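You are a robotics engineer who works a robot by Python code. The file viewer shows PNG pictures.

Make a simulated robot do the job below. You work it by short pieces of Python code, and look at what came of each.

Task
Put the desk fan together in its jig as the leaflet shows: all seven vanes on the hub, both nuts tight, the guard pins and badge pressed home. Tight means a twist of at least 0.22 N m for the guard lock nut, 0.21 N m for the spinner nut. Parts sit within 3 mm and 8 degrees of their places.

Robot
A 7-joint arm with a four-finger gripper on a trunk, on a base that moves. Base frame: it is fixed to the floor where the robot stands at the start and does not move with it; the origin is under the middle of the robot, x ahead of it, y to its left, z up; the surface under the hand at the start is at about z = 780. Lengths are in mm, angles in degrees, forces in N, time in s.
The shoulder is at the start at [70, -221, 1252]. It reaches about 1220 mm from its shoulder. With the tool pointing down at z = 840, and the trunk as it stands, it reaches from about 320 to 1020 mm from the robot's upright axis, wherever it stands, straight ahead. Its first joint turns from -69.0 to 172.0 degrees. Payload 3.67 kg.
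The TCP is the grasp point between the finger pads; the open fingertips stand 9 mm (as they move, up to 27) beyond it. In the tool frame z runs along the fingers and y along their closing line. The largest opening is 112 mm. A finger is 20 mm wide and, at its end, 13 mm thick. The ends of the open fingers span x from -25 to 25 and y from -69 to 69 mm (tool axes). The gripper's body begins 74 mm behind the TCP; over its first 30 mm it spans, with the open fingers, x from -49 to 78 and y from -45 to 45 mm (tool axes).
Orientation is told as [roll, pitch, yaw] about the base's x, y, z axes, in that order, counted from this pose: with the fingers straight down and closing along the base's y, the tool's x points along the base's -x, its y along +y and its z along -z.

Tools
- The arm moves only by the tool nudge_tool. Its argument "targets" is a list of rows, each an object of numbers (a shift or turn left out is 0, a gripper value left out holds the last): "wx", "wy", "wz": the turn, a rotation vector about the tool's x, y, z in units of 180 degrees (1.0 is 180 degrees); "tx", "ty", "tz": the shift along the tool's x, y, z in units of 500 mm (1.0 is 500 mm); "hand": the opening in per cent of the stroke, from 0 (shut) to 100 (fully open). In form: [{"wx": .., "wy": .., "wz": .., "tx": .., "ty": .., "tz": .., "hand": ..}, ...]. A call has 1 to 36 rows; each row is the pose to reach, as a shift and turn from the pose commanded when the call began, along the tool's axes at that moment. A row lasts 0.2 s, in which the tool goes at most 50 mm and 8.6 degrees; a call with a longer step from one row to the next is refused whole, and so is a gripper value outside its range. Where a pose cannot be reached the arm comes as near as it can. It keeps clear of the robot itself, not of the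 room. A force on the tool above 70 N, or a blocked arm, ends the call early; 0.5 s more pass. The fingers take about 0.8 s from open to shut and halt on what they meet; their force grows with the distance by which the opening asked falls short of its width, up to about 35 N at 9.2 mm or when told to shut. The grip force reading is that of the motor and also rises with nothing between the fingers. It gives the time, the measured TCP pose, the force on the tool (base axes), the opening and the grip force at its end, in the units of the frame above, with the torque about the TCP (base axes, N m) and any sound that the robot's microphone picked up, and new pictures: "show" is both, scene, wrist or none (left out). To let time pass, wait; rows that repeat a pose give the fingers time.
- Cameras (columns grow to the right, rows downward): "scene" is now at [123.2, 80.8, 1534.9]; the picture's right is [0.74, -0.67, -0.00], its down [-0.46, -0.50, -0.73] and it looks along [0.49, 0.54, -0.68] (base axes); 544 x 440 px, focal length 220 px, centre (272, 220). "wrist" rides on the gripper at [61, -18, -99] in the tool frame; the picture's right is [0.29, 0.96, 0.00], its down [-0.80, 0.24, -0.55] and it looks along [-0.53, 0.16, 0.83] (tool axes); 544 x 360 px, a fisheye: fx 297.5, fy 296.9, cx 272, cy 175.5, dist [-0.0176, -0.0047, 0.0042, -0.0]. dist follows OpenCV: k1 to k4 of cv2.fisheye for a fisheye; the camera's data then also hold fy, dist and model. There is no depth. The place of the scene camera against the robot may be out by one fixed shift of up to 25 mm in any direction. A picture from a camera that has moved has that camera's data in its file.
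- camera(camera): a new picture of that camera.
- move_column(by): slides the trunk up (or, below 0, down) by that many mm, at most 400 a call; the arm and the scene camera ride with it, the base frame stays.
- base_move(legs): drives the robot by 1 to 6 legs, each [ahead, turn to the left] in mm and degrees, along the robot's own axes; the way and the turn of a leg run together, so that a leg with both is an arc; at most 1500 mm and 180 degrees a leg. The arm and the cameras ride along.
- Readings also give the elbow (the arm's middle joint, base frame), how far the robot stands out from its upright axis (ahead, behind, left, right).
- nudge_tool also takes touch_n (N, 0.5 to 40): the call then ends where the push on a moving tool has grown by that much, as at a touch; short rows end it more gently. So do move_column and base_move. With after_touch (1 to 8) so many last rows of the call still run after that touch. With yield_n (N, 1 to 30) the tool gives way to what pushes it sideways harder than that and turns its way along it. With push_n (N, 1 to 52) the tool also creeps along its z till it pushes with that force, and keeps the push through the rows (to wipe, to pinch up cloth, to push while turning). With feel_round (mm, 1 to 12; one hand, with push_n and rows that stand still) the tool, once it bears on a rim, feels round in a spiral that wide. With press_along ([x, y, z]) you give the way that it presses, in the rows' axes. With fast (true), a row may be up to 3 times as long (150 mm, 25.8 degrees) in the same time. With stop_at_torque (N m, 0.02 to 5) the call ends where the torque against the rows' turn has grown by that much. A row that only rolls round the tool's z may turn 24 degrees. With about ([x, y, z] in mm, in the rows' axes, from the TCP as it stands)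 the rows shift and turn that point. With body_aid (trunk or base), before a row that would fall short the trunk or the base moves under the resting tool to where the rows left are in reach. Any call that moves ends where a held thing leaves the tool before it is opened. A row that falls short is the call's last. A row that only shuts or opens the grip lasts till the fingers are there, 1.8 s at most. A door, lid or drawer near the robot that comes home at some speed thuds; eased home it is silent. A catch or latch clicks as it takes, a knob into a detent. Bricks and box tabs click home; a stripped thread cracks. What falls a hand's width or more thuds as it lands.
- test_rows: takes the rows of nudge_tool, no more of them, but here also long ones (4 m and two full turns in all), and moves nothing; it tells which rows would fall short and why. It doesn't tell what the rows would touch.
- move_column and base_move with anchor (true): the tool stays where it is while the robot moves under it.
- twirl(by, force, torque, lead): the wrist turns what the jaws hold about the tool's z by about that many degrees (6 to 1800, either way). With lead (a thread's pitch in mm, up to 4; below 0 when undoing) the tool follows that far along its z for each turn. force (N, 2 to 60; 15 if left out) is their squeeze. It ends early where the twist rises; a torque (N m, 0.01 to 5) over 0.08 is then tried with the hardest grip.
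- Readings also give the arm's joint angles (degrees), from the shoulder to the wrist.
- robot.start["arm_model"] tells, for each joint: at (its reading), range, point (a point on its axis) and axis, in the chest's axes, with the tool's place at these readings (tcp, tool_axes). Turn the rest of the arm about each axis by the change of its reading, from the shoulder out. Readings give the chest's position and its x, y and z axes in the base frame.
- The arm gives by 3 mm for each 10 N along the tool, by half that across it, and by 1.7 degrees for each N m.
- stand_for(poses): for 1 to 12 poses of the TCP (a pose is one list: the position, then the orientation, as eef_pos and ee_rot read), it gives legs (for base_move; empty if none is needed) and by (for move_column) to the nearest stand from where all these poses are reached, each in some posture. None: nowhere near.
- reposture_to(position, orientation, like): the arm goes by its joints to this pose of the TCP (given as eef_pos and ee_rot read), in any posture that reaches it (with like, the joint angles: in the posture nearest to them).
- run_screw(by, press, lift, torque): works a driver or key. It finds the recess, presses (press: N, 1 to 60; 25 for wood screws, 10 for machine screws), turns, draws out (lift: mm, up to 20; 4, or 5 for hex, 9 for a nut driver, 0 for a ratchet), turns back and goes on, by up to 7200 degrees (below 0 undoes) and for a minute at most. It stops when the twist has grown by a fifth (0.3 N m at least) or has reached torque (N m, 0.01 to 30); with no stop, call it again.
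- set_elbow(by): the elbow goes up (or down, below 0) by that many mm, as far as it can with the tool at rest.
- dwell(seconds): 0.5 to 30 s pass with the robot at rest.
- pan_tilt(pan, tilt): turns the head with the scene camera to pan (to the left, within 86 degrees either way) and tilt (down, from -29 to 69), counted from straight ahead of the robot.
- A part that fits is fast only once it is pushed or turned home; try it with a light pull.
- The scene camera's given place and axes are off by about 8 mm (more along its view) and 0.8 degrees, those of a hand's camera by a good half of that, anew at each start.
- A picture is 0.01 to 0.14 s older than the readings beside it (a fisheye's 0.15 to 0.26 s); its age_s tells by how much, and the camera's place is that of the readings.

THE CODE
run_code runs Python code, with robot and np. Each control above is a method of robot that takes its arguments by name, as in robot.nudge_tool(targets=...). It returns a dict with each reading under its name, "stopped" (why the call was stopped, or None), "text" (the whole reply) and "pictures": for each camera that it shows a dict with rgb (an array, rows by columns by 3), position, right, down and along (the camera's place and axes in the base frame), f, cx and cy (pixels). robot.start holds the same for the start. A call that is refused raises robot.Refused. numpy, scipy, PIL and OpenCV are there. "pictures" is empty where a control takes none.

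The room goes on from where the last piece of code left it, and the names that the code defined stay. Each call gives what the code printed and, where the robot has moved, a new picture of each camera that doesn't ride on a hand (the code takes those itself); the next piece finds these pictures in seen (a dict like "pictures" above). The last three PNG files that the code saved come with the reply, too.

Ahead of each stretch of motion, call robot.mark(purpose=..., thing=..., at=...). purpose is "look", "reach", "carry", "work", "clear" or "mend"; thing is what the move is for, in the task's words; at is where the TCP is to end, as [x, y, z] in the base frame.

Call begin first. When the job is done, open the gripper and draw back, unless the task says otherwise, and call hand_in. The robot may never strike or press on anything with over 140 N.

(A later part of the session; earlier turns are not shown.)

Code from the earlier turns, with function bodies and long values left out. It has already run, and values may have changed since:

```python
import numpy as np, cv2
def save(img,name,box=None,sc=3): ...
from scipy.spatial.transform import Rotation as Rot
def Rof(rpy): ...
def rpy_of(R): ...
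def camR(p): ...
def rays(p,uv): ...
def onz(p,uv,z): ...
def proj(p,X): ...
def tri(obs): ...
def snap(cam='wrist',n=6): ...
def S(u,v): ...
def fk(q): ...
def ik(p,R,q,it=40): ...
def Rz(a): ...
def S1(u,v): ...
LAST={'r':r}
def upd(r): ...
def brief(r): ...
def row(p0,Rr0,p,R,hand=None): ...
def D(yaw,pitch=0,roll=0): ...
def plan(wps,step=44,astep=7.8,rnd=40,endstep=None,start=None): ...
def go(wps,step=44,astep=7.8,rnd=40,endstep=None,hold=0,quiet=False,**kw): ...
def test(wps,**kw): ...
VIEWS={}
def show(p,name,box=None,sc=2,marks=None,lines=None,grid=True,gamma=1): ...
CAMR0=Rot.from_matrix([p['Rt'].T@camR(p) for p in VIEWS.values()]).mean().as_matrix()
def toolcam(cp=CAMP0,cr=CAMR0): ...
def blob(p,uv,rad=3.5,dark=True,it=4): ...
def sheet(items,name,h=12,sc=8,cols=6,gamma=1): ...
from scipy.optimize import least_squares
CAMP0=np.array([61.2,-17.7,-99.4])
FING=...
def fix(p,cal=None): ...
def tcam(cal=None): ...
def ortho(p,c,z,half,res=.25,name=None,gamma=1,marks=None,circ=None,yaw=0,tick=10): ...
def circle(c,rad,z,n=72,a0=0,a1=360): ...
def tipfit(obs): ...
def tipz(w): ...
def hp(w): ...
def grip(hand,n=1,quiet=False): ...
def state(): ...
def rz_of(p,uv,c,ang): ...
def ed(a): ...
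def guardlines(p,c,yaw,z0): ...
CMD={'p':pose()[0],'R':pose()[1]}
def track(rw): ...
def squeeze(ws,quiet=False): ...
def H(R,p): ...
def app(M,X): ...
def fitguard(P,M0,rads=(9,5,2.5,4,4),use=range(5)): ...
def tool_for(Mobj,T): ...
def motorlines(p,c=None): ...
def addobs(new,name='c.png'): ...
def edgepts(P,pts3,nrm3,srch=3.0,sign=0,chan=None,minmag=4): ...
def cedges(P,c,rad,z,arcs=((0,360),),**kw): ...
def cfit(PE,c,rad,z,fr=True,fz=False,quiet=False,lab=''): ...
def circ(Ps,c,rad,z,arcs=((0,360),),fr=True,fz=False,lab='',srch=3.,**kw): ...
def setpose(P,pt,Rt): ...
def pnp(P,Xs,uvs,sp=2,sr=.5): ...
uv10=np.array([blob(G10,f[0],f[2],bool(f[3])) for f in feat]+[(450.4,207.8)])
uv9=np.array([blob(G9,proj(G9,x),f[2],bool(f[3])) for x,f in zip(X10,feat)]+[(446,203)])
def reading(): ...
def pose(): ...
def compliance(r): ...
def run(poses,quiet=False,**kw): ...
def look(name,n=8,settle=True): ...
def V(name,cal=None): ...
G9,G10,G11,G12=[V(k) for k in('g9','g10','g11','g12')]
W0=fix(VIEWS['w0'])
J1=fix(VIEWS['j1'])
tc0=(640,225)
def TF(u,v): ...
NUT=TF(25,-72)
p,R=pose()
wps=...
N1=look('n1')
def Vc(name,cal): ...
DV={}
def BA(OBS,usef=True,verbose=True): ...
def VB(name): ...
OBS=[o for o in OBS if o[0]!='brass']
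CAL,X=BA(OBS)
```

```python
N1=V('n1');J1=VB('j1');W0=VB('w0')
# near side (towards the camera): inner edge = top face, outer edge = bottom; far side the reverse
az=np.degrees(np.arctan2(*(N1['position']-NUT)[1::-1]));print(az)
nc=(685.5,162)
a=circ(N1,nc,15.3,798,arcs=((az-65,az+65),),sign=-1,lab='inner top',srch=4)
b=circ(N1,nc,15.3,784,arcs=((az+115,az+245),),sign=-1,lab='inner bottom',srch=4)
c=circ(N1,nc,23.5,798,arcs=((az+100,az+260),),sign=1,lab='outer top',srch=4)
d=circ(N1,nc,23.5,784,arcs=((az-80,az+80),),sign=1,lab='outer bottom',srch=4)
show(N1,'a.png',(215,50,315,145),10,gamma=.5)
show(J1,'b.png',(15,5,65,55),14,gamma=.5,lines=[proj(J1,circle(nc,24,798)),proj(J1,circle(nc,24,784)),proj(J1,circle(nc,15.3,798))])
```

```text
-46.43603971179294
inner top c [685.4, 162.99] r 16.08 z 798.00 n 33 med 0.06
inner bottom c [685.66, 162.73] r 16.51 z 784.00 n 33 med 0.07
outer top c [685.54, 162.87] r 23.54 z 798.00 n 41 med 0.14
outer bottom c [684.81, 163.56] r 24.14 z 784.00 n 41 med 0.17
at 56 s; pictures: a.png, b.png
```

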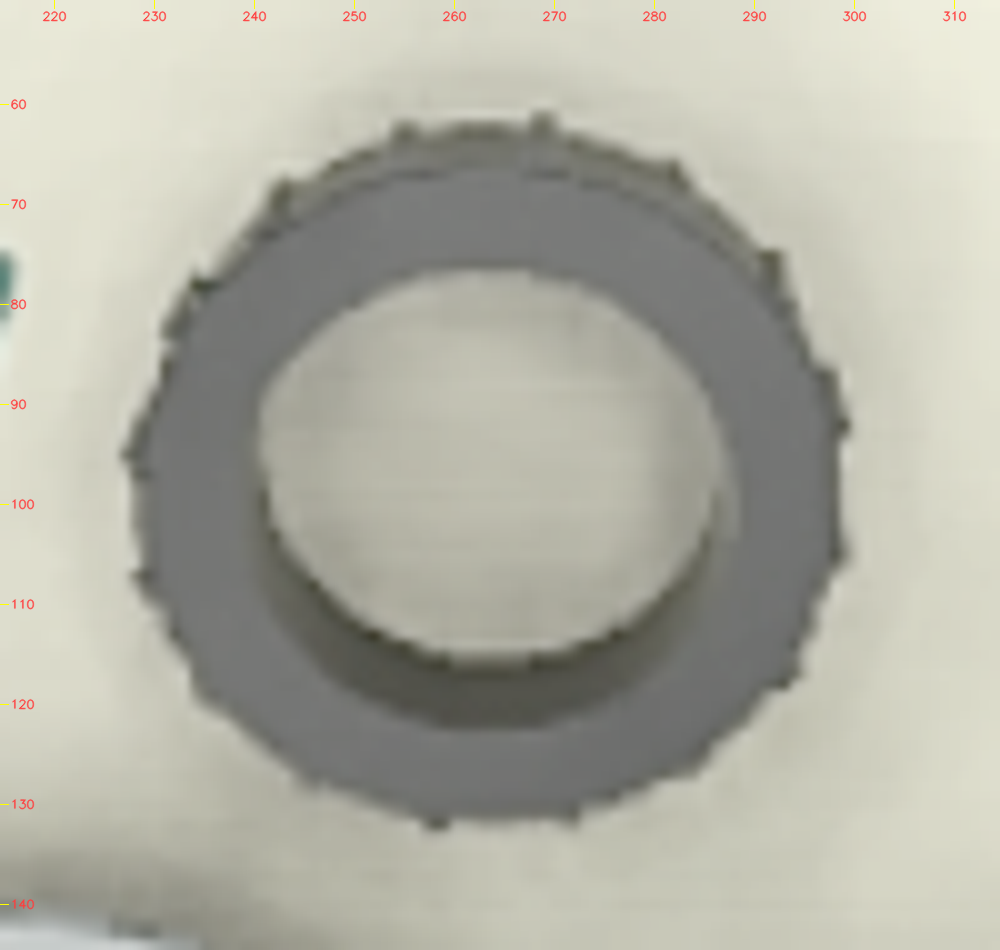

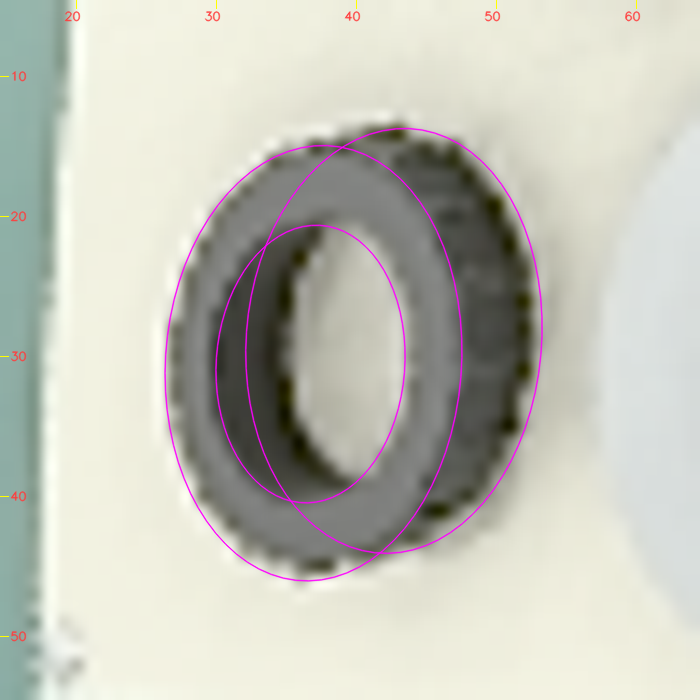

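```python
G13=V('g13')
pg2=np.array([608.5,489.2,0])+30.7*ed(105)
for uv in [(461.3,149.3),(464.8,153)]:
    d=rays(G13,uv)[0];o=G13['position'];t=((pg2-o)[:2]@d[:2])/(d[:2]@d[:2]);print('peg z',(o+t*d))
NUT=np.array([685.4,163.0,0])
robot.mark(purpose='reach',thing='guard lock nut',at=[NUT[0],NUT[1],816])
go([(NUT+[0,0,850],D(120)),(NUT+[0,0,816],D(120))],step=25,rnd=10,endstep=4)
squeeze([52,47,41])
N2=look('n2',settle=False)
show(N2,'a.png',lines=[proj(N2,circle(NUT,23.5,798)),proj(N2,circle(NUT,16.1,798))])
```

```text
peg z [600.  519.4 924.7]
peg z [600.  519.4 929.7]
t 57.4 pos [685.0, 163.6, 818.7] rot [-0.1, 0.0, 119.7] F [-0.5, 0.9, 0.3] M [-0.02, 0.01, 0.01] w 59.5 gf 0.0 q [132, 65, 8, 109, -85, -45, -66] stop None
   > joints allow a turn about the tool's z of: [360.0, -100.0]
   cmd [685.4 163.  816. ] [0.0, 0.0, 120.0] read-cmd [0.44, 1.0, 2.56, 0.07, -0.08, -0.27]
t 58.8 pos [685.1, 163.8, 818.8] rot [-0.1, -0.1, 119.6] F [-0.3, -0.3, 0.1] M [-0.03, -0.01, -0.03] w 45.3 gf 15.6 q [132, 65, 8, 109, -85, -45, -66] stop None
   > mean force: [0.1, 0.19, 0.04]
   > joints allow a turn about the tool's z of: [360.0, -100.0]
at 59 s; pictures: scene, a.png
```

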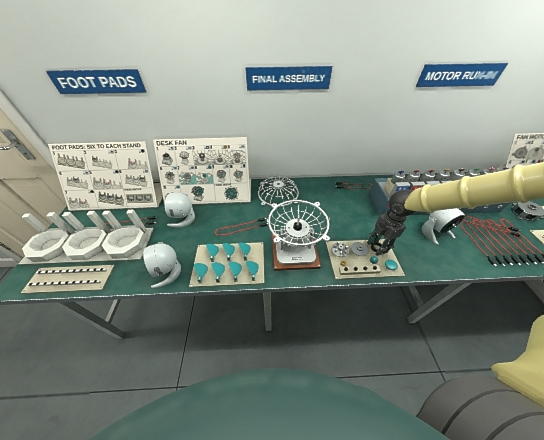

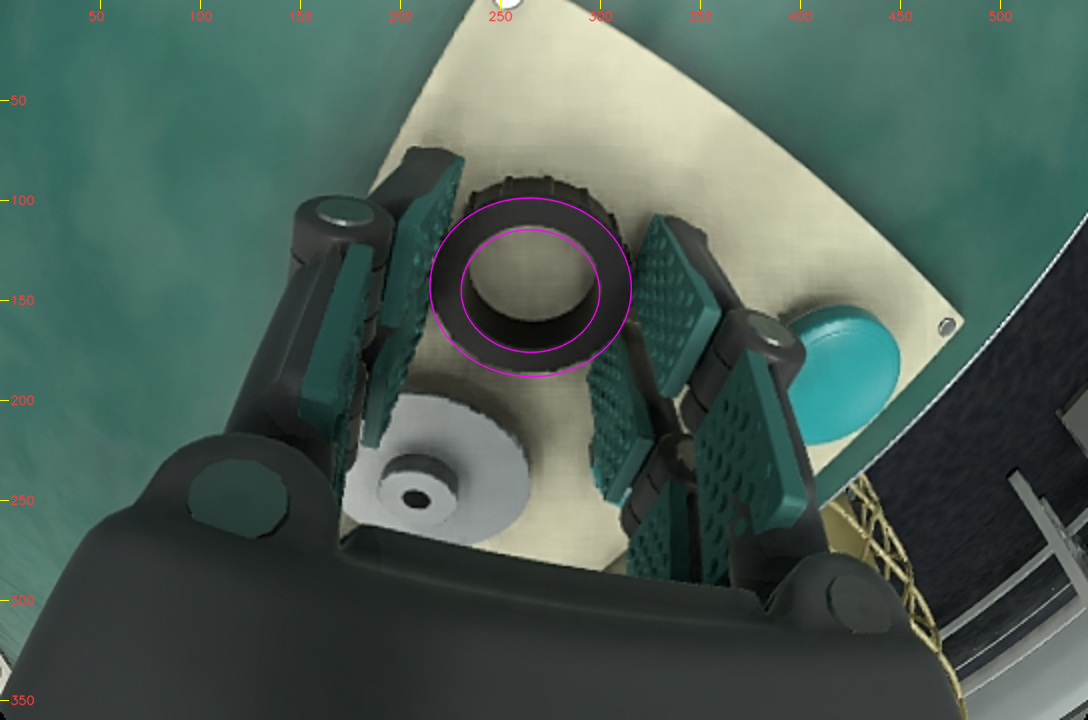

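```python
def shift_fit(P,Xs,uvs):
    s=least_squares(lambda x:(proj(setpose(P,P['tcp']+x,P['Rt']),Xs)-uvs).ravel(),[0,0,0.]);print('shift',np.round(s.x,2).tolist(),s.fun);return s.x
uvA=np.array([blob(N1,(217,186.5),7),(427,120.5)]);XA=np.array([onz(N1,uvA[0],803.7),onz(N1,uvA[1],784.5)])
uvB=np.array([blob(N2,(208,249.5),8),(473,163.3)])
shift_fit(N2,XA,uvB)
az=np.degrees(np.arctan2(*(N2['position']-NUT)[1::-1]))
a=circ(N2,NUT,16.08,798,arcs=((az-65,az+65),),sign=-1,lab='inner top',srch=4,fr=False,fz=True)
c=circ(N2,NUT,23.54,798,arcs=((az+125,az+235),),sign=1,lab='outer top',srch=4,fr=False)
c=circ(N2,NUT,16.5,784,arcs=((az+125,az+235),),sign=-1,lab='inner bot',srch=4,fr=False)
show(N2,'a.png',(195,70,345,200),7,gamma=.5)
```

```text
shift [0.49, 1.52, -0.1] [ 0.2  0.7 -0.3 -0.7]
inner top c [686.23, 161.93] r 16.08 z 798.92 n 33 med 0.04
outer top c [686.31, 161.97] r 23.54 z 798.00 n 28 med 0.08
inner bot c [686.15, 161.89] r 16.50 z 784.00 n 28 med 0.06
at 59 s; pictures: a.png
```

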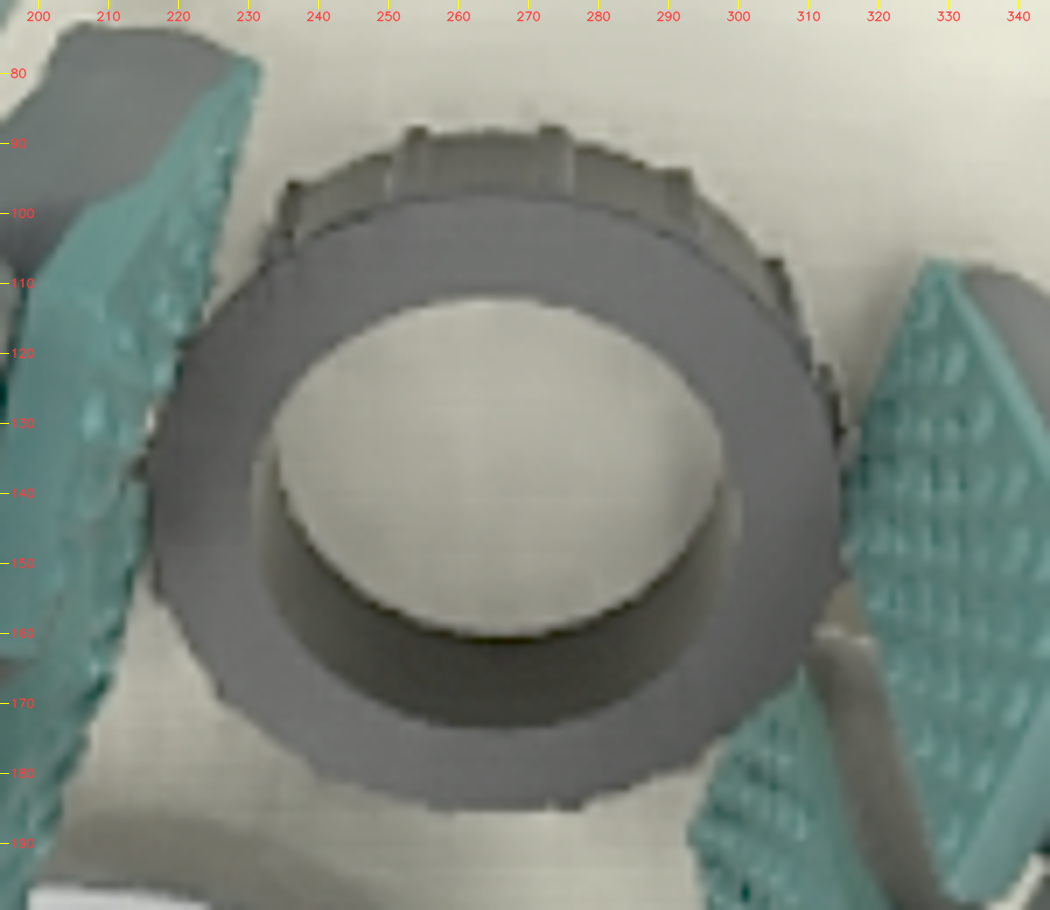

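```python
AXIS=np.array([608.8,489.1,0])
p,R=pose()
wps=[(p+[0,0,70],D(124)),((660,280,1020),D(145)),(AXIS+[0,-30,1040],D(163)),(AXIS+[0,0,1036],D(165)),(AXIS+[0,0,978],D(165))]
test(wps,rnd=22)
robot.mark(purpose='carry',thing='guard lock nut',at=(AXIS+[0,0,978]).tolist())
go(wps,rnd=22,step=40,endstep=6)
N3=look('n3')
show(N3,'a.png',lines=[proj(N3,circle(AXIS,42.6,924.3)),proj(N3,circle(AXIS,103.5,962)),proj(N3,circle(AXIS,4,988))])
show(N3,'b.png',(195,60,345,220),6,gamma=.5)
```

```text
14 rows; every row is in reach
t 62.5 pos [608.6, 488.3, 977.5] rot [0.2, 0.0, 164.8] F [-0.1, 0.9, 0.7] M [-0.02, -0.01, 0.01] w 45.3 gf 15.8 q [130, 37, 30, 118, -72, -50, -83] stop None
   > joints allow a turn about the tool's z of: [350.0, -90.0]
   cmd [608.8 489.1 978. ] [0.0, 0.0, 165.0] read-cmd [-0.09, -0.91, -0.59, -0.22, 0.08, -0.13]
at 63 s; pictures: scene, a.png, b.png
```

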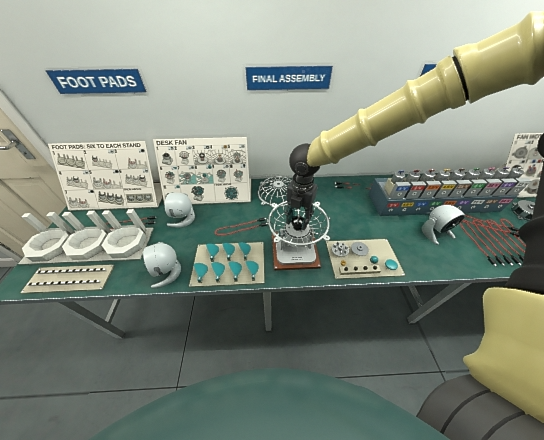

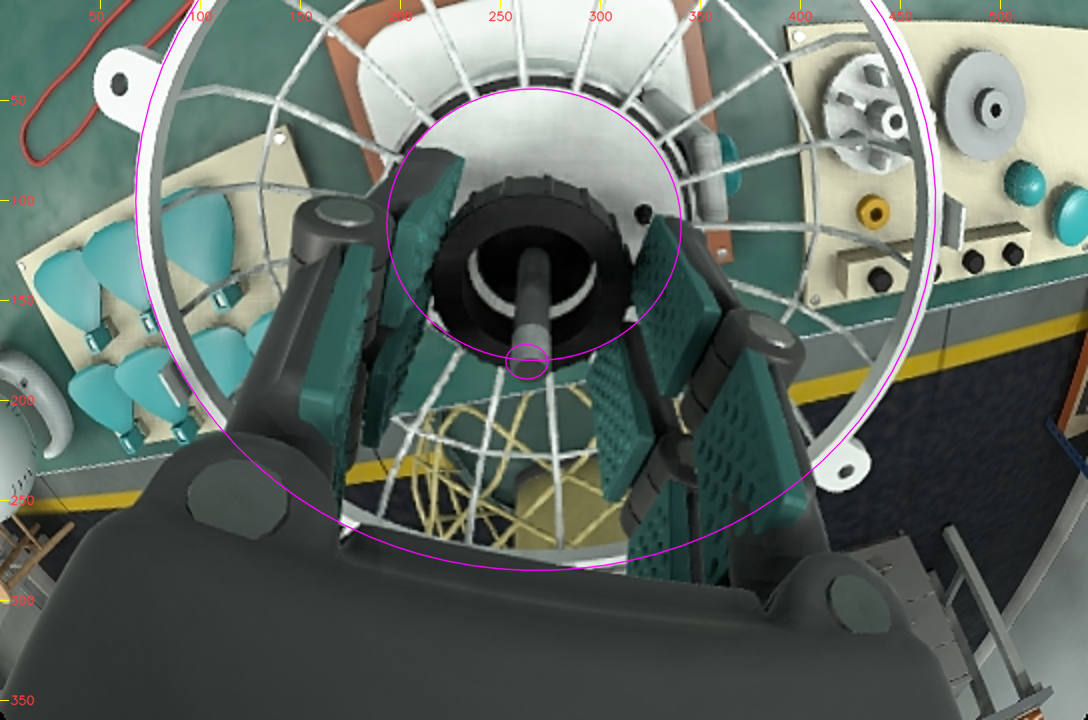

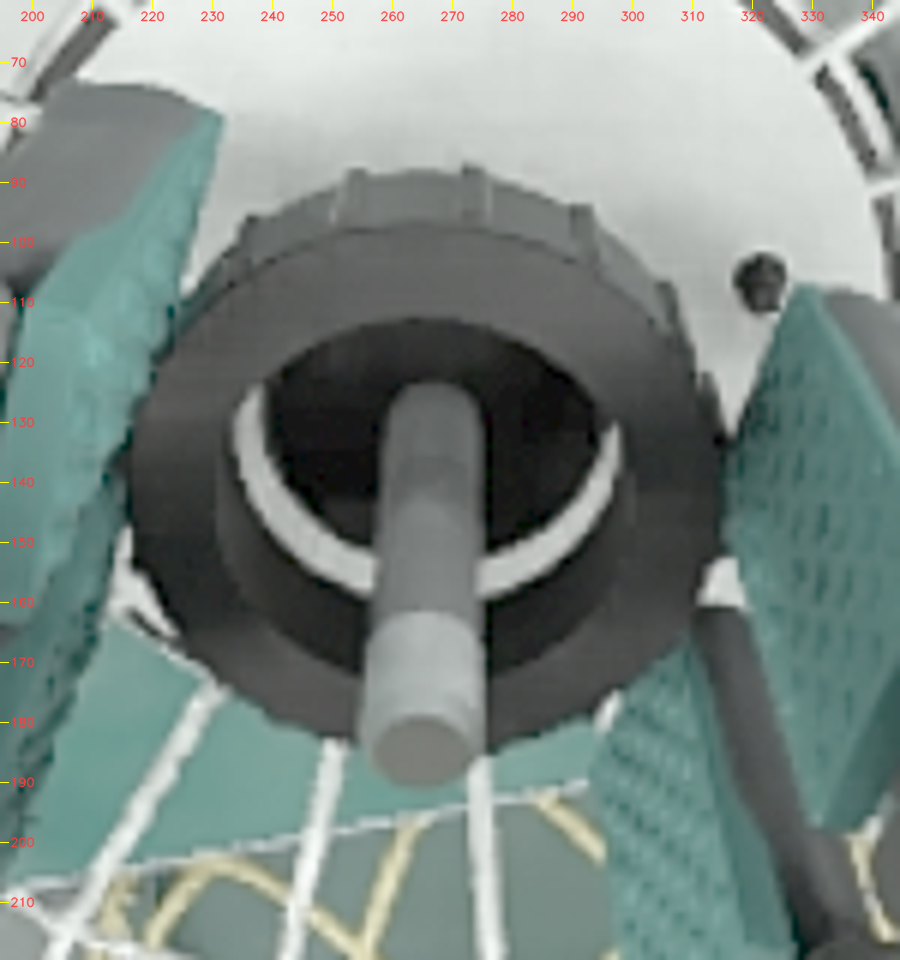

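```python
addobs([('shaft','n3',265,184.8,0,0),('tFL','n3',407.5,150,0,0),('hub','n3',446,61,4,1),('disc','n3',498,55,4,1),('brass','n3',438,107,4,1),('jFR','n3',361,127,3,0),('vBR','n3',139.5,69,4,0),('vBR','j1',339.6,128.2,0,0),('peg1','n3',321.5,105.5,0,0),
('disc','n2',208,249.5,8,1),('tFR','n2',473,163.3,0,0)])
OBS=[o for o in OBS if not(o[0]=='peg1' and o[1]=='n3')]
CAL,X=BA(OBS)
N3=V('n3')
az=np.degrees(np.arctan2(*(N3['position']-AXIS)[1::-1]));print(az)
print('shaft',onz(N3,(265,184.8),988))
a=circ(N3,AXIS,16.5,946,arcs=((az+105,az+160),(az+200,az+255)),sign=-1,lab='nut inner bot',srch=3,fr=False)
b=circ(N3,AXIS,14,938,arcs=((az+100,az+155),(az+205,az+260)),sign=1,lab='boss',srch=3)
c=circ(N3,AXIS,42.6,924.3,arcs=((az-75,az+20),),sign=-1,lab='plate',srch=3,fr=False)
```

```text
cal [1.52, 2.44, -4.75, 0.18, 0.18, -0.19] sd [0.46, 0.29, 0.76, 0.09, 0.12, 0.07] g [24.8  5.2 56.5  9.1] rms 0.13 0.18
brass [583.  296.7 792.6] []
disc [662.  233.6 803.6] []
fL [847.7 680.2 786.3] []
fR [894.8 524.2 784.4] []
fc [949.1 625.2 837.8] []
gA [805.  188.9 820.7] []
gB [765.9 346.2 821.1] []
gC [922.7 384.6 822.6] []
gp1 [871.5 257.1 783.7] []
gp2 [856.7 317.  783.7] []
hub [641.  310.6 813.5] []
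jBR [708.5 430.9 793.7] []
jFL [507.6 546.7 793.2] []
jFR [551.1 387.7 792. ] []
peg1 [615.6 458.6 922.5] []
shaft [608.1 488.5 988.7] []
tBR [738.5 121.1 785.5] []
tFL [521.  318.8 786.1] []
tFR [585.8  79.3 785. ] []
vBR [609.6 627.6 784.6] []
vFL [376.6 832.  786.3] []
vFR [444.  583.4 785.7] []
{'g1': [-0.3, -0.3, -0.0, -0.0, 0.0, 0.1], 'g10': [-0.0, -0.0, 0.1, 0.0, 0.0, -0.2], 'g2': [-0.3, -0.1, 0.1, 0.0, -0.1, 0.1], 'g6': [0.8, -0.1, 0.0, -0.0, -0.0, 0.1], 'g7': [-0.1, 0.1, -0.1, 0.0, -0.0, -0.0], 'g8': [0.2, -0.7, 0.1, -0.1, -0.0, 0.1], 'g9': [-0.4, 0.2, 0.1, 0.1, 0.1, -0.0], 'j1': [-0.8, -0.5, 0.9, 0.0, -0.1, 0.1], 'l1': [-0.2, -0.0, -0.3, 0.1, 0.1, -0.1], 'l2': [0.2, -0.0, 0.2, -0.1, -0.1, 0.0], 'n1': [0.1, -0.4, 0.2, -0.1, 0.0, -0.1], 'n2': [0.3, 1.0, 0.1, 0.1, -0.0, 0.0], 'n3': [-0.1, 0.1, -1.1, -0.1, 0.1, -0.0], 'w0': [0.4, 0.1, -1.6, -0.2, -0.0, 0.0], 'w1': [0.2, 0.0, 0.1, -0.1, -0.2, 0.0]}
-1.3247903223094197
shaft [606.9 488.3 988. ]
nut inner bot c [610.06, 488.89] r 16.50 z 946.00 n 28 med 0.07
boss c [608.11, 488.55] r 15.47 z 938.00 n 28 med 0.05
plate c [609.51, 487.88] r 42.60 z 924.30 n 24 med 0.03
at 63 s; pictures: c.png
```

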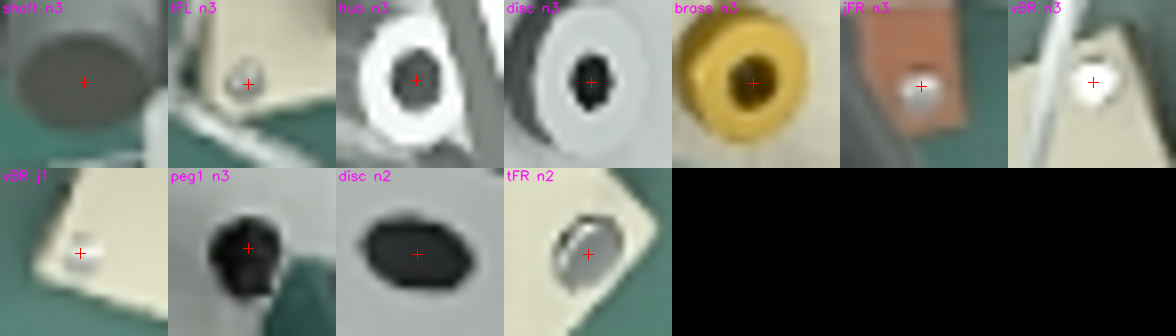

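```python
AXIS=np.array([608.2,488.5,0])
p,R=pose(); NOFF=np.array([610.0,488.9,0])-[p[0],p[1],0]
q=AXIS-NOFF
robot.mark(purpose='carry',thing='guard lock nut',at=[q[0],q[1],966])
go([(q+[0,0,974],R),(q+[0,0,958],R)],step=3,endstep=2,rnd=1,touch_n=4)
N4=look('n4');brief(LAST['r'])
zb=pose()[0][2]-32;print('nut bottom',zb)
show(N4,'b.png',(195,60,345,230),6,gamma=.5)
```

```text
t 64.9 pos [607.8, 488.6, 964.9] rot [0.2, 0.0, 164.8] F [-1.2, 1.2, 1.4] M [-0.02, 0.02, 0.0] w 45.3 gf 15.6 q [130, 37, 29, 118, -73, -48, -82] stop stopped in row 7: the force on the tool changed by as much as was asked; the commanded pose now lies on the row's line, as far along as the tool got
   > joints allow a turn about the tool's z of: [350.0, -90.0]
   > stopped in row 7: the force on the tool changed by as much as was asked; the commanded pose now lies on the row's line, as far along as the tool got
   cmd [607.  488.7 964.7] [0.0, 0.0, 165.0] read-cmd [0.84, 0.92, -0.01, -0.25, 0.03, -0.2]
t 65.4 pos [607.8, 488.6, 964.9] rot [0.3, 0.0, 164.8] F [-1.1, 0.5, 0.1] M [0.01, 0.02, -0.03] w 45.3 gf 15.4 q [130, 37, 29, 118, -73, -48, -82] stop None
   > mean force: [-0.44, 1.12, 0.82]
nut bottom 932.7226148198016
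at 65 s; pictures: scene, b.png
```

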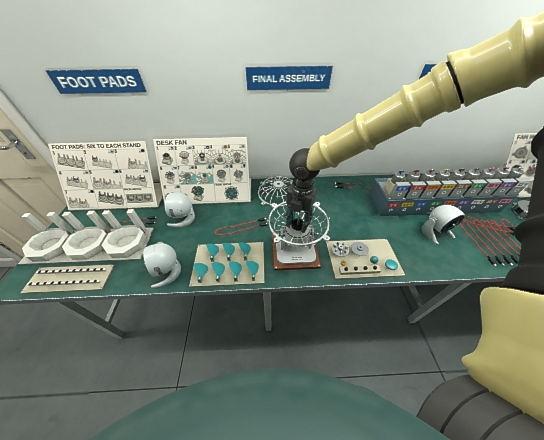

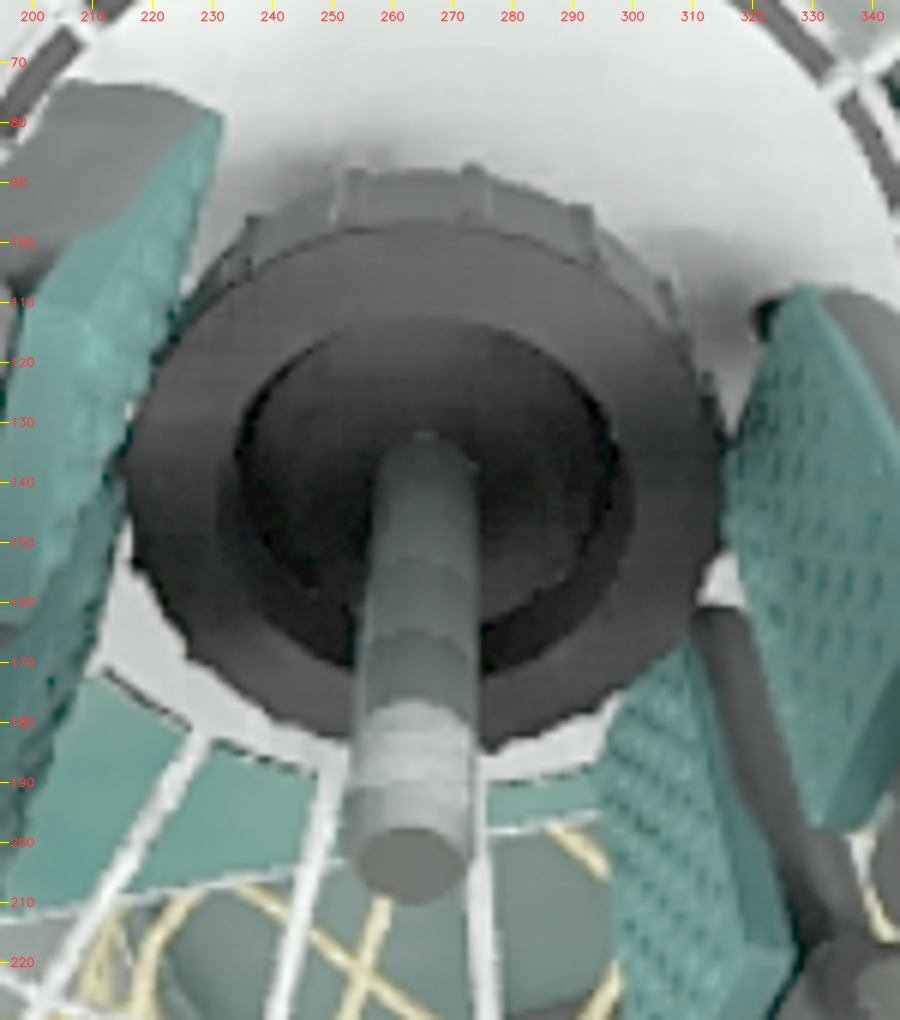

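```python
def turn(deg,about=(0,0,0),per=18,dz=0,quiet=False,**kw):
    n=int(np.ceil(abs(deg)/per)); p0,Rr0=pose(); ab=np.array(about,float)
    rows=[dict(wz=float(deg*(i+1)/n/180),tz=float(dz*(i+1)/n/500)) for i in range(n)]
    if np.abs(ab).max()>0: kw['about']=[float(a) for a in ab]
    r=upd(robot.nudge_tool(targets=rows,**kw)); p,R=reading()
    a=deg
    if r['stopped']:
        a=np.degrees(Rot.from_matrix(Rr0.T@R).as_rotvec()[2]); a=a+360*round((deg/2-a)/360)
    Rn=Rr0@Rz(a); pn=p0+Rr0@ab-Rn@ab+Rr0[:,2]*dz*a/deg
    if 'push_n' in kw: pn=pn+Rn[:,2]*((p-compliance(r)-pn)@Rn[:,2])
    CMD['p'],CMD['R']=pn,Rn
    if not quiet: brief(r); print('   turned',round(a,1),'cmd',pn,np.round(rpy_of(Rn),2).tolist(),'read-cmd',p-pn)
    return r
p,R=pose(); ab=R.T@NOFF;print(ab)
robot.mark(purpose='work',thing='guard lock nut',at=(p-[0,0,2]).tolist())
r=turn(234,about=(ab[0],ab[1],0),push_n=4,stop_at_torque=0.15)
N5=look('n5');brief(LAST['r'])
show(N5,'b.png',(195,60,345,230),6,gamma=.5)
```

```text
[ 1.2 -0.1  0. ]
t 68.9 pos [608.8, 486.6, 961.6] rot [0.0, 0.1, -69.2] F [-2.7, 1.3, 2.8] M [0.04, 0.04, 0.06] w 45.3 gf 15.9 q [139, -1, -2, 118, 7, -21, 87] stop None
   > joints allow a turn about the tool's z of: [90.0, -320.0]
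   turned 234 cmd [608.7 487.4 960.8] [0.0, 0.0, -69.0] read-cmd [-0.6 -0.9  0.8]
t 69.4 pos [608.8, 486.6, 961.6] rot [0.0, 0.1, -69.4] F [-5.0, -0.6, 4.0] M [0.01, 0.05, 0.03] w 45.3 gf 15.6 q [139, -1, -2, 118, 7, -21, 87] stop None
   > mean force: [-3.5, -0.79, 3.02]
at 69 s; pictures: scene, b.png
```

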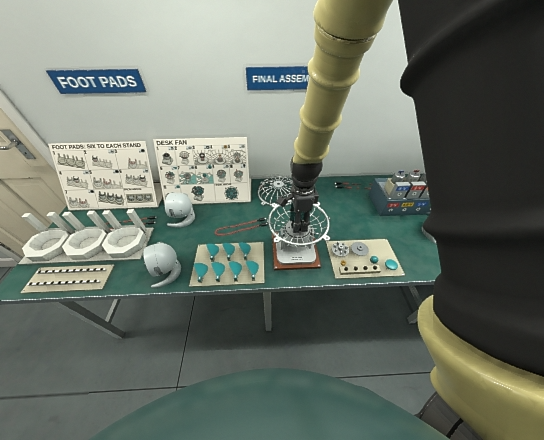

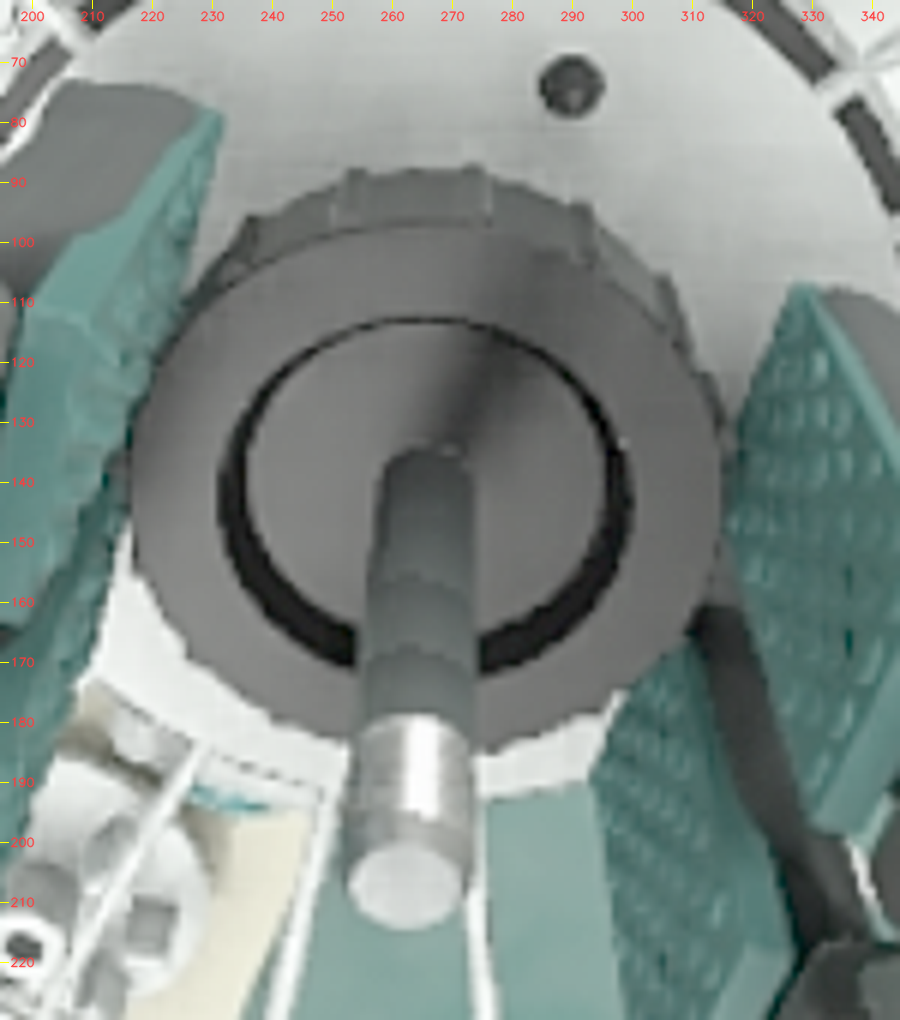

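```python
p,R=pose()
robot.mark(purpose='work',thing='guard lock nut',at=[607.8,488.4,956])
q=np.array([607.8,488.4,961.8])
run([(p+[0,0,.5],R,hp(53)),(q,R,hp(53))])
def twirl(**kw):
    p0,Rr0=pose()
    r=upd(robot.twirl(**kw)); p,R=reading(); brief(r)
    a=np.degrees(Rot.from_matrix(Rr0.T@R).as_rotvec()[2]) ; yaw=rpy_of(R)[2]
    CMD['p']=np.array([p0[0],p0[1],p[2]]);CMD['R']=D(yaw); print('   cmd',CMD['p'],yaw,'read-cmd',p-CMD['p'],rpy_of(R))
    return r
r=twirl(by=900,lead=3,torque=0.3,force=12)
N6=look('n6')
show(N6,'a.png');show(N6,'b.png',(195,60,345,240),6,gamma=.5)
```

```text
t 71.1 pos [609.2, 487.7, 960.9] rot [0.0, 0.1, -69.2] F [-0.3, 0.0, -0.5] M [0.0, -0.01, -0.02] w 52.8 gf 0.1 q [139, -1, -2, 118, 7, -21, 87] stop None
   > joints allow a turn about the tool's z of: [90.0, -320.0]
   cmd [607.8 488.4 961.8] [0.0, 0.0, -69.0] read-cmd [0.64, -0.82, -0.28, 0.08, 0.01, -0.16]
t 126.8 pos [608.0, 489.7, 955.8] rot [-0.3, -0.3, 2.7] F [0.0, 0.5, 0.2] M [0.0, 0.0, 0.02] w 68.0 gf 0.0 q [138, 9, 6, 118, -29, -22, 47] stop the twist at the wrist rose to the torque asked for
   > mean force: [-0.28, -0.58, 0.45]
   > fingers rolled: 649.0
   > strokes: 6
   > stopped: the twist at the wrist rose to the torque asked for
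   cmd [607.8 488.4 955.9] 2.782371930330289 read-cmd [0.3 0.6 0. ] [-0.2 -0.3  2.8]
at 127 s; pictures: scene, a.png, b.png
```

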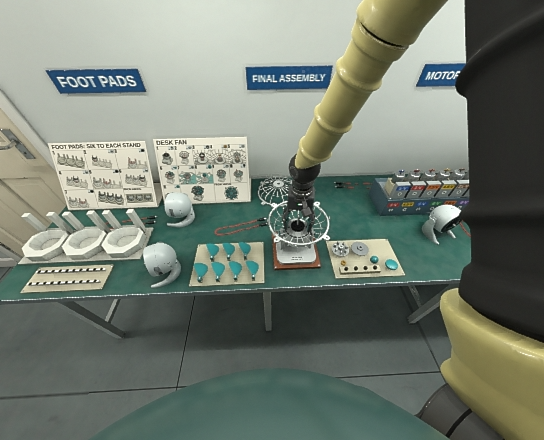

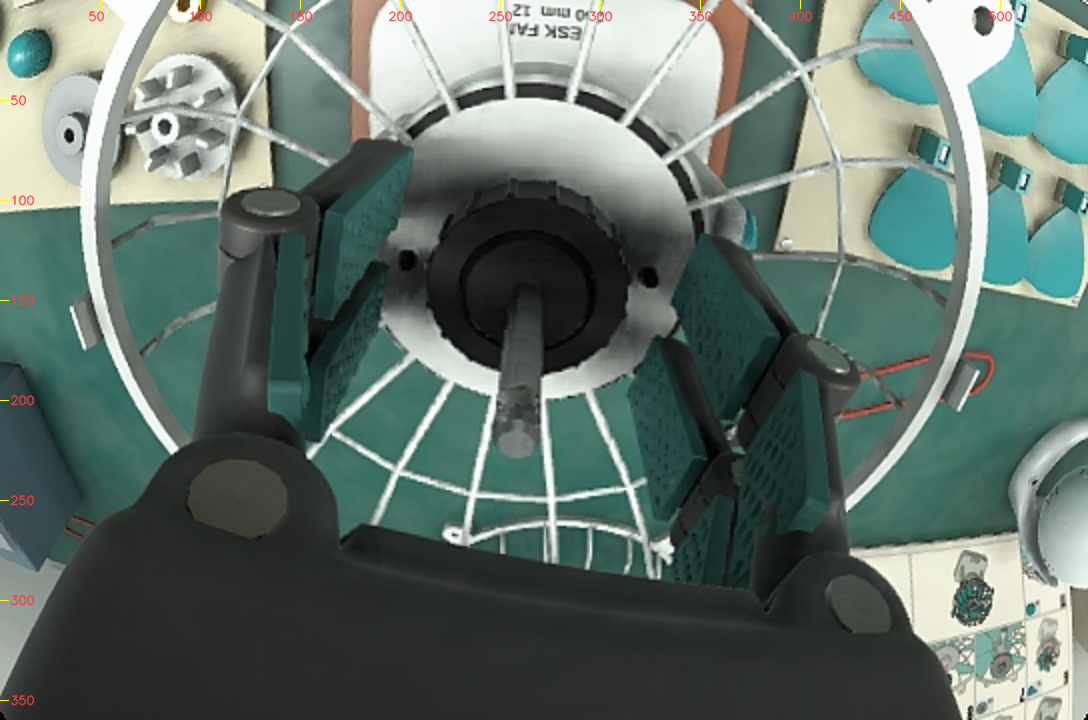

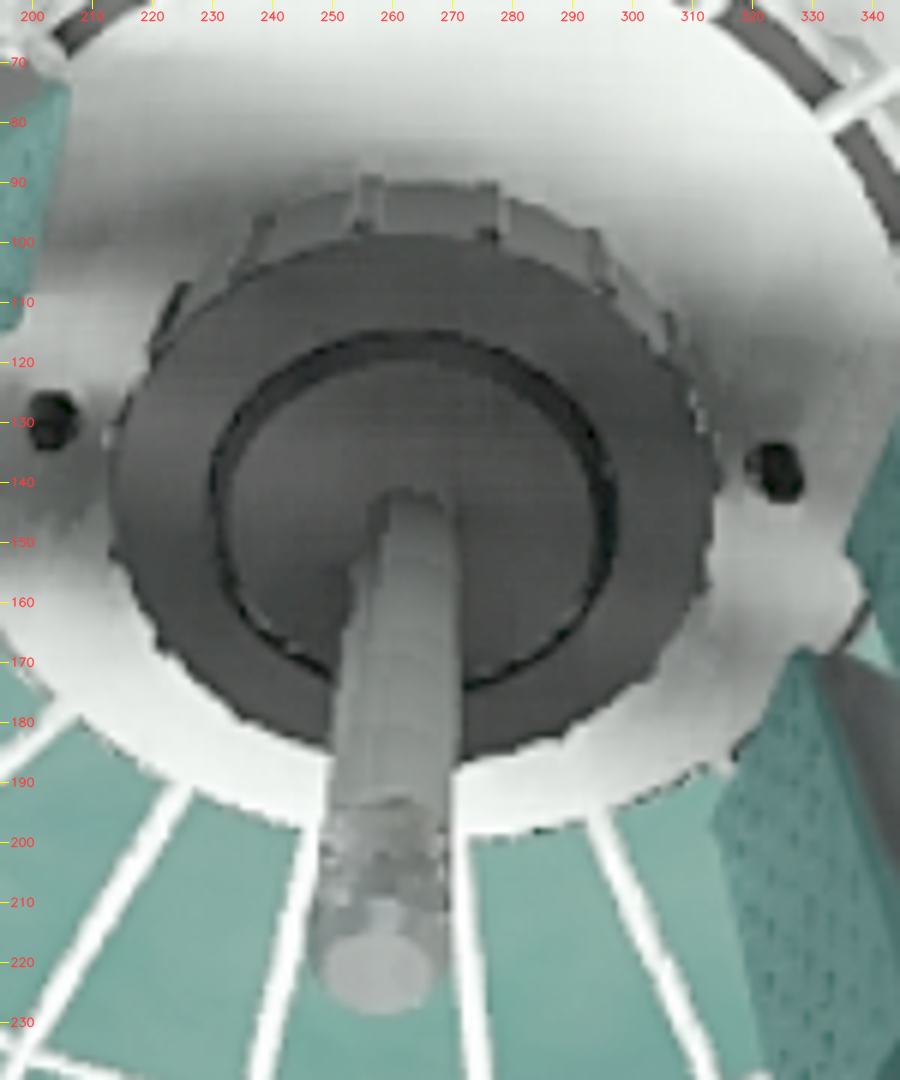

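```python
def rel_heights(P,c0):
    az=np.degrees(np.arctan2(*(P['position']-c0)[1::-1]))
    pl=circ(P,c0,42.6,924.5,arcs=((az-45,az+45),(az+135,az+170),(az+190,az+225)),sign=-1,lab='plate',srch=3,fr=False,fz=True)
    nt=circ(P,c0,16.08,938.5,arcs=((az-100,az+100),(az+120,az+150),(az+210,az+240)),sign=1,lab='nut inner top',srch=1.6,fr=False,fz=True,minmag=2)
    no=circ(P,c0,23.54,938.5,arcs=((az+125,az+165),(az+195,az+235)),sign=1,lab='nut outer top',srch=3,fr=False)
    nb=circ(P,c0,23.54,924.5,arcs=((az-45,az+45),),sign=1,lab='nut outer bottom',srch=3,fr=False)
    return az
az=rel_heights(N6,AXIS)
print(onz(N6,(258,221.7),988.7))
for s,uvs in [(-1,[(203.5,129.5),(202,133.3)]),(1,[(323,137.3),(325.3,141.3)])]:
    pg=AXIS+s*30.7*ed(105)
    for uv in uvs:
        d=rays(N6,uv)[0];o=N6['position'];t=((pg-o)[:2]@d[:2])/(d[:2]@d[:2]);print('peg',(o+t*d))
show(N6,'b.png',(190,80,345,200),7,gamma=.45,lines=[proj(N6,circle(AXIS,23.54,924.5)),proj(N6,circle(AXIS,23.54,938.5))])
```

```text
plate c [607.31, 487.32] r 42.60 z 924.03 n 40 med 0.07
nut inner top c [607.48, 487.49] r 16.08 z 939.20 n 66 med 0.06
nut outer top c [607.4, 487.52] r 23.54 z 938.50 n 22 med 0.06
nut outer bottom c [607.92, 487.66] r 23.54 z 924.50 n 21 med 0.11
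[608.7 487.6 988.7]
peg [615.9 457.6 923.6]
peg [616.  457.8 928. ]
peg [600.6 517.7 921.1]
peg [600.3 518.1 926. ]
at 127 s; pictures: b.png
```

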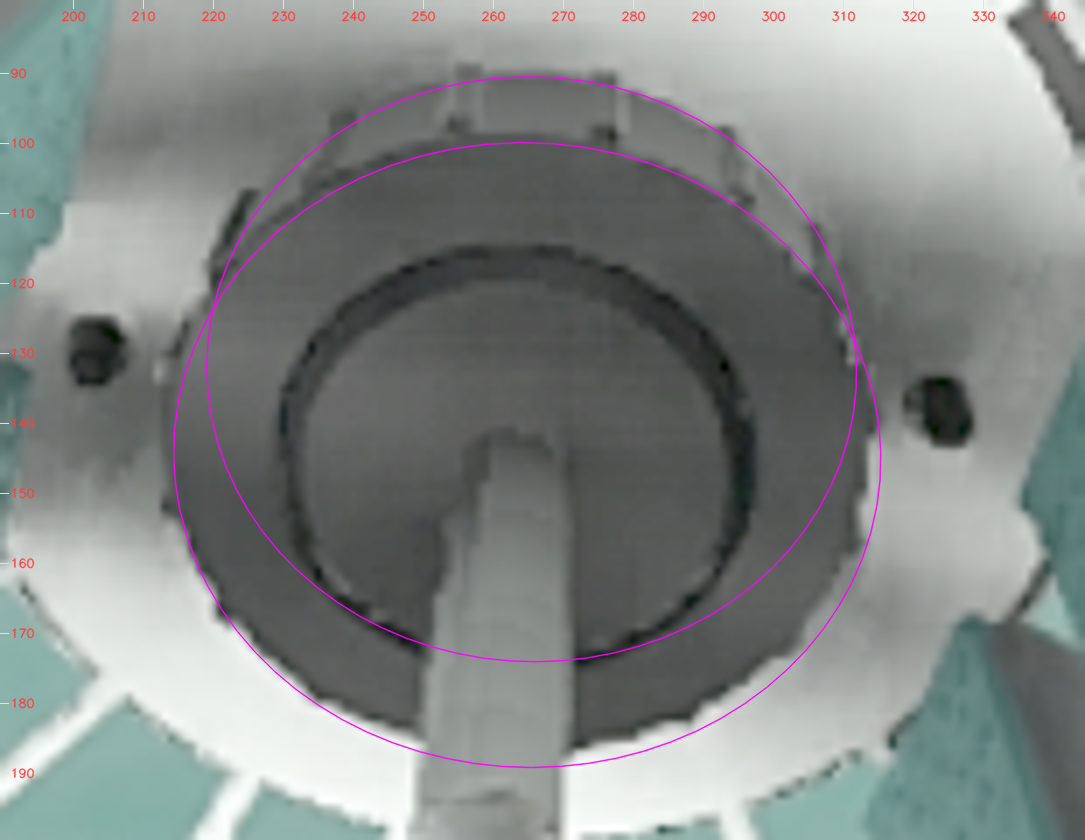

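```python
p,R=pose()
q=np.array([607.5,487.6,958.0])
robot.mark(purpose='work',thing='guard lock nut',at=q.tolist())
run([(q,R,hp(56)),(q,R,hp(48)),(q,R,hp(40)),(q,R,hp(40))])
r=turn(8,per=0.25,stop_at_torque=0.27)
r=upd(robot.dwell(seconds=0.5));brief(r)
```

```text
t 128.5 pos [606.3, 487.5, 957.8] rot [-0.1, -0.3, 2.9] F [0.7, 2.0, 1.3] M [-0.06, 0.0, 0.05] w 45.0 gf 15.8 q [138, 9, 6, 119, -29, -22, 47] stop None
   > mean force: [0.25, 1.42, 0.57]
   > joints allow a turn about the tool's z of: [170.0, -250.0]
   cmd [607.5 487.6 958. ] [0.0, 0.0, 2.78] read-cmd [-0.94, 0.26, 0.26, -0.11, -0.32, 0.11]
t 135.0 pos [606.5, 487.6, 957.8] rot [0.0, -0.3, -4.9] F [0.4, 2.0, 0.4] M [-0.08, 0.05, 0.01] w 45.0 gf 15.2 q [139, 8, 5, 119, -25, -22, 51] stop None
   > joints allow a turn about the tool's z of: [160.0, -260.0]
   turned 8 cmd [607.5 487.6 958. ] [0.0, 0.0, -5.22] read-cmd [-0.4  0.1 -0.1]
t 135.5 pos [606.4, 487.6, 957.8] rot [0.0, -0.3, -5.0] F [1.3, 1.5, 0.0] M [-0.01, -0.01, 0.04] w 45.0 gf 15.0 q [139, 8, 5, 119, -25, -22, 51] stop None
   > mean force: [1.37, 1.62, 0.31]
at 136 s; pictures: scene
```

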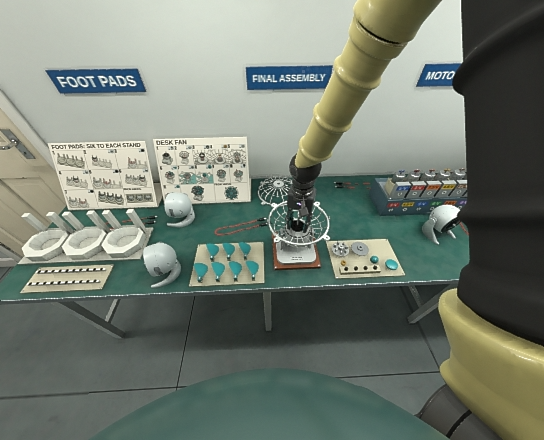

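```python
robot.mark(purpose='work',thing='guard lock nut',at=[607.5,487.6,957.5])
r=twirl(by=220,lead=3,torque=0.3,force=12)
N7=look('n7')
rel_heights(N7,AXIS)
show(N7,'b.png',(190,60,345,240),6,gamma=.5)
```

```text
t 159.8 pos [607.0, 487.8, 956.4] rot [-0.5, -0.1, 40.7] F [-0.7, 0.2, -0.7] M [0.0, -0.01, -0.01] w 67.3 gf 0.1 q [134, 26, 19, 118, -63, -36, 36] stop the twist at the wrist rose to the torque asked for
   > mean force: [-0.03, -0.24, 0.23]
   > fingers rolled: 172.0
   > strokes: 4
   > stopped: the twist at the wrist rose to the torque asked for
   cmd [607.5 487.6 956.7] 40.687686264153726 read-cmd [0.1 0.8 0. ] [-0.5 -0.1 40.7]
plate c [607.34, 486.62] r 42.60 z 924.63 n 41 med 0.09
nut inner top c [608.03, 487.74] r 16.08 z 935.55 n 63 med 0.09
nut outer top c [606.79, 486.17] r 23.54 z 938.50 n 22 med 0.09
nut outer bottom c [607.53, 487.14] r 23.54 z 924.50 n 23 med 0.09
at 160 s; pictures: scene, b.png
```

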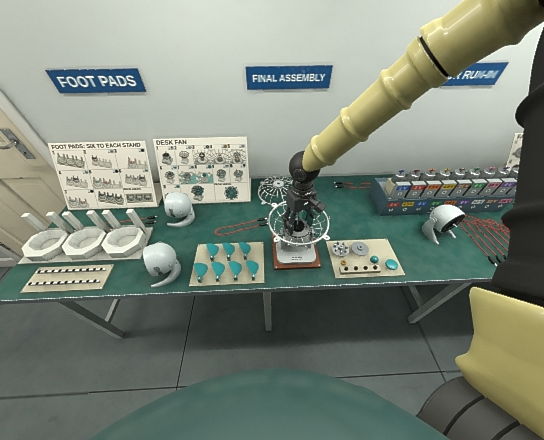

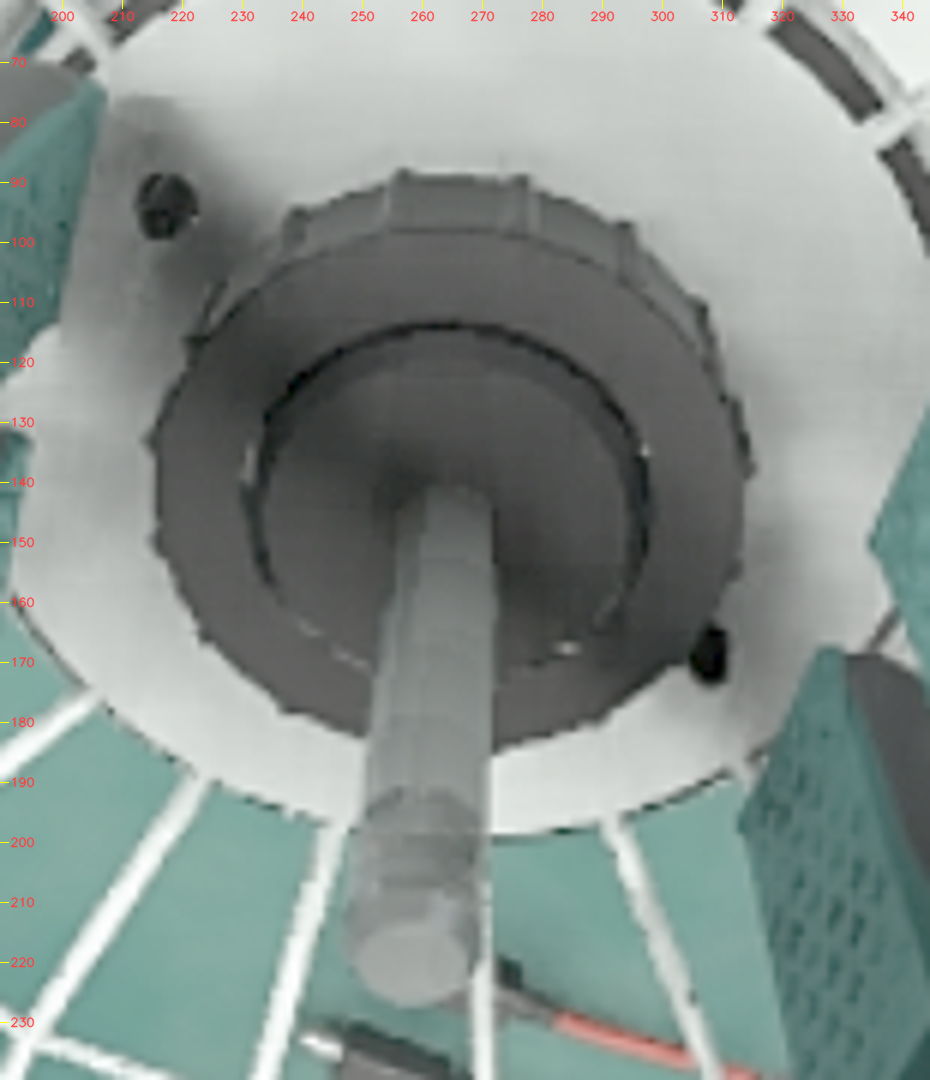

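```python
p,R=pose()
q=np.array([607.4,486.9,958.3])
robot.mark(purpose='work',thing='guard lock nut',at=q.tolist())
run([(q,R,hp(56)),(q,R,hp(48)),(q,R,hp(38)),(q,R,hp(38))])
r=turn(9,per=0.25,stop_at_torque=0.27)
r=upd(robot.dwell(seconds=0.5));brief(r)
```

```text
t 161.6 pos [606.3, 487.9, 959.6] rot [-0.5, -0.1, 40.7] F [-1.6, 1.0, 2.2] M [0.05, 0.13, 0.17] w 44.9 gf 20.7 q [135, 26, 19, 119, -62, -36, 36] stop None
   > mean force: [-1.19, 0.69, -0.08]
   > joints allow a turn about the tool's z of: [220.0, -210.0]
   cmd [607.4 486.9 958.3] [0.0, 0.0, 40.69] read-cmd [-0.46, 0.87, 1.71, -0.31, -0.36, -0.02]
t 164.9 pos [606.6, 488.2, 959.5] rot [-0.4, -0.3, 39.2] F [-0.4, 1.3, 1.4] M [-0.11, 0.0, 0.28] w 44.4 gf 19.9 q [135, 26, 18, 119, -62, -36, 38] stop stopped in row 11: the torque grew by the amount asked; the commanded pose is now the measured one
   > joints allow a turn about the tool's z of: [220.0, -220.0]
   > stopped in row 11: the torque grew by the amount asked; the commanded pose is now the measured one
   turned 1.5 cmd [607.4 486.9 958.3] [0.0, 0.0, 39.22] read-cmd [-0.   1.2  1. ]
t 165.4 pos [606.6, 488.2, 959.5] rot [-0.4, -0.3, 39.3] F [-1.0, 2.1, 1.2] M [0.04, 0.06, -0.14] w 44.4 gf 20.2 q [135, 26, 18, 119, -62, -36, 38] stop None
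   > mean force: [-0.62, 1.74, 0.97]
at 165 s; pictures: scene
```

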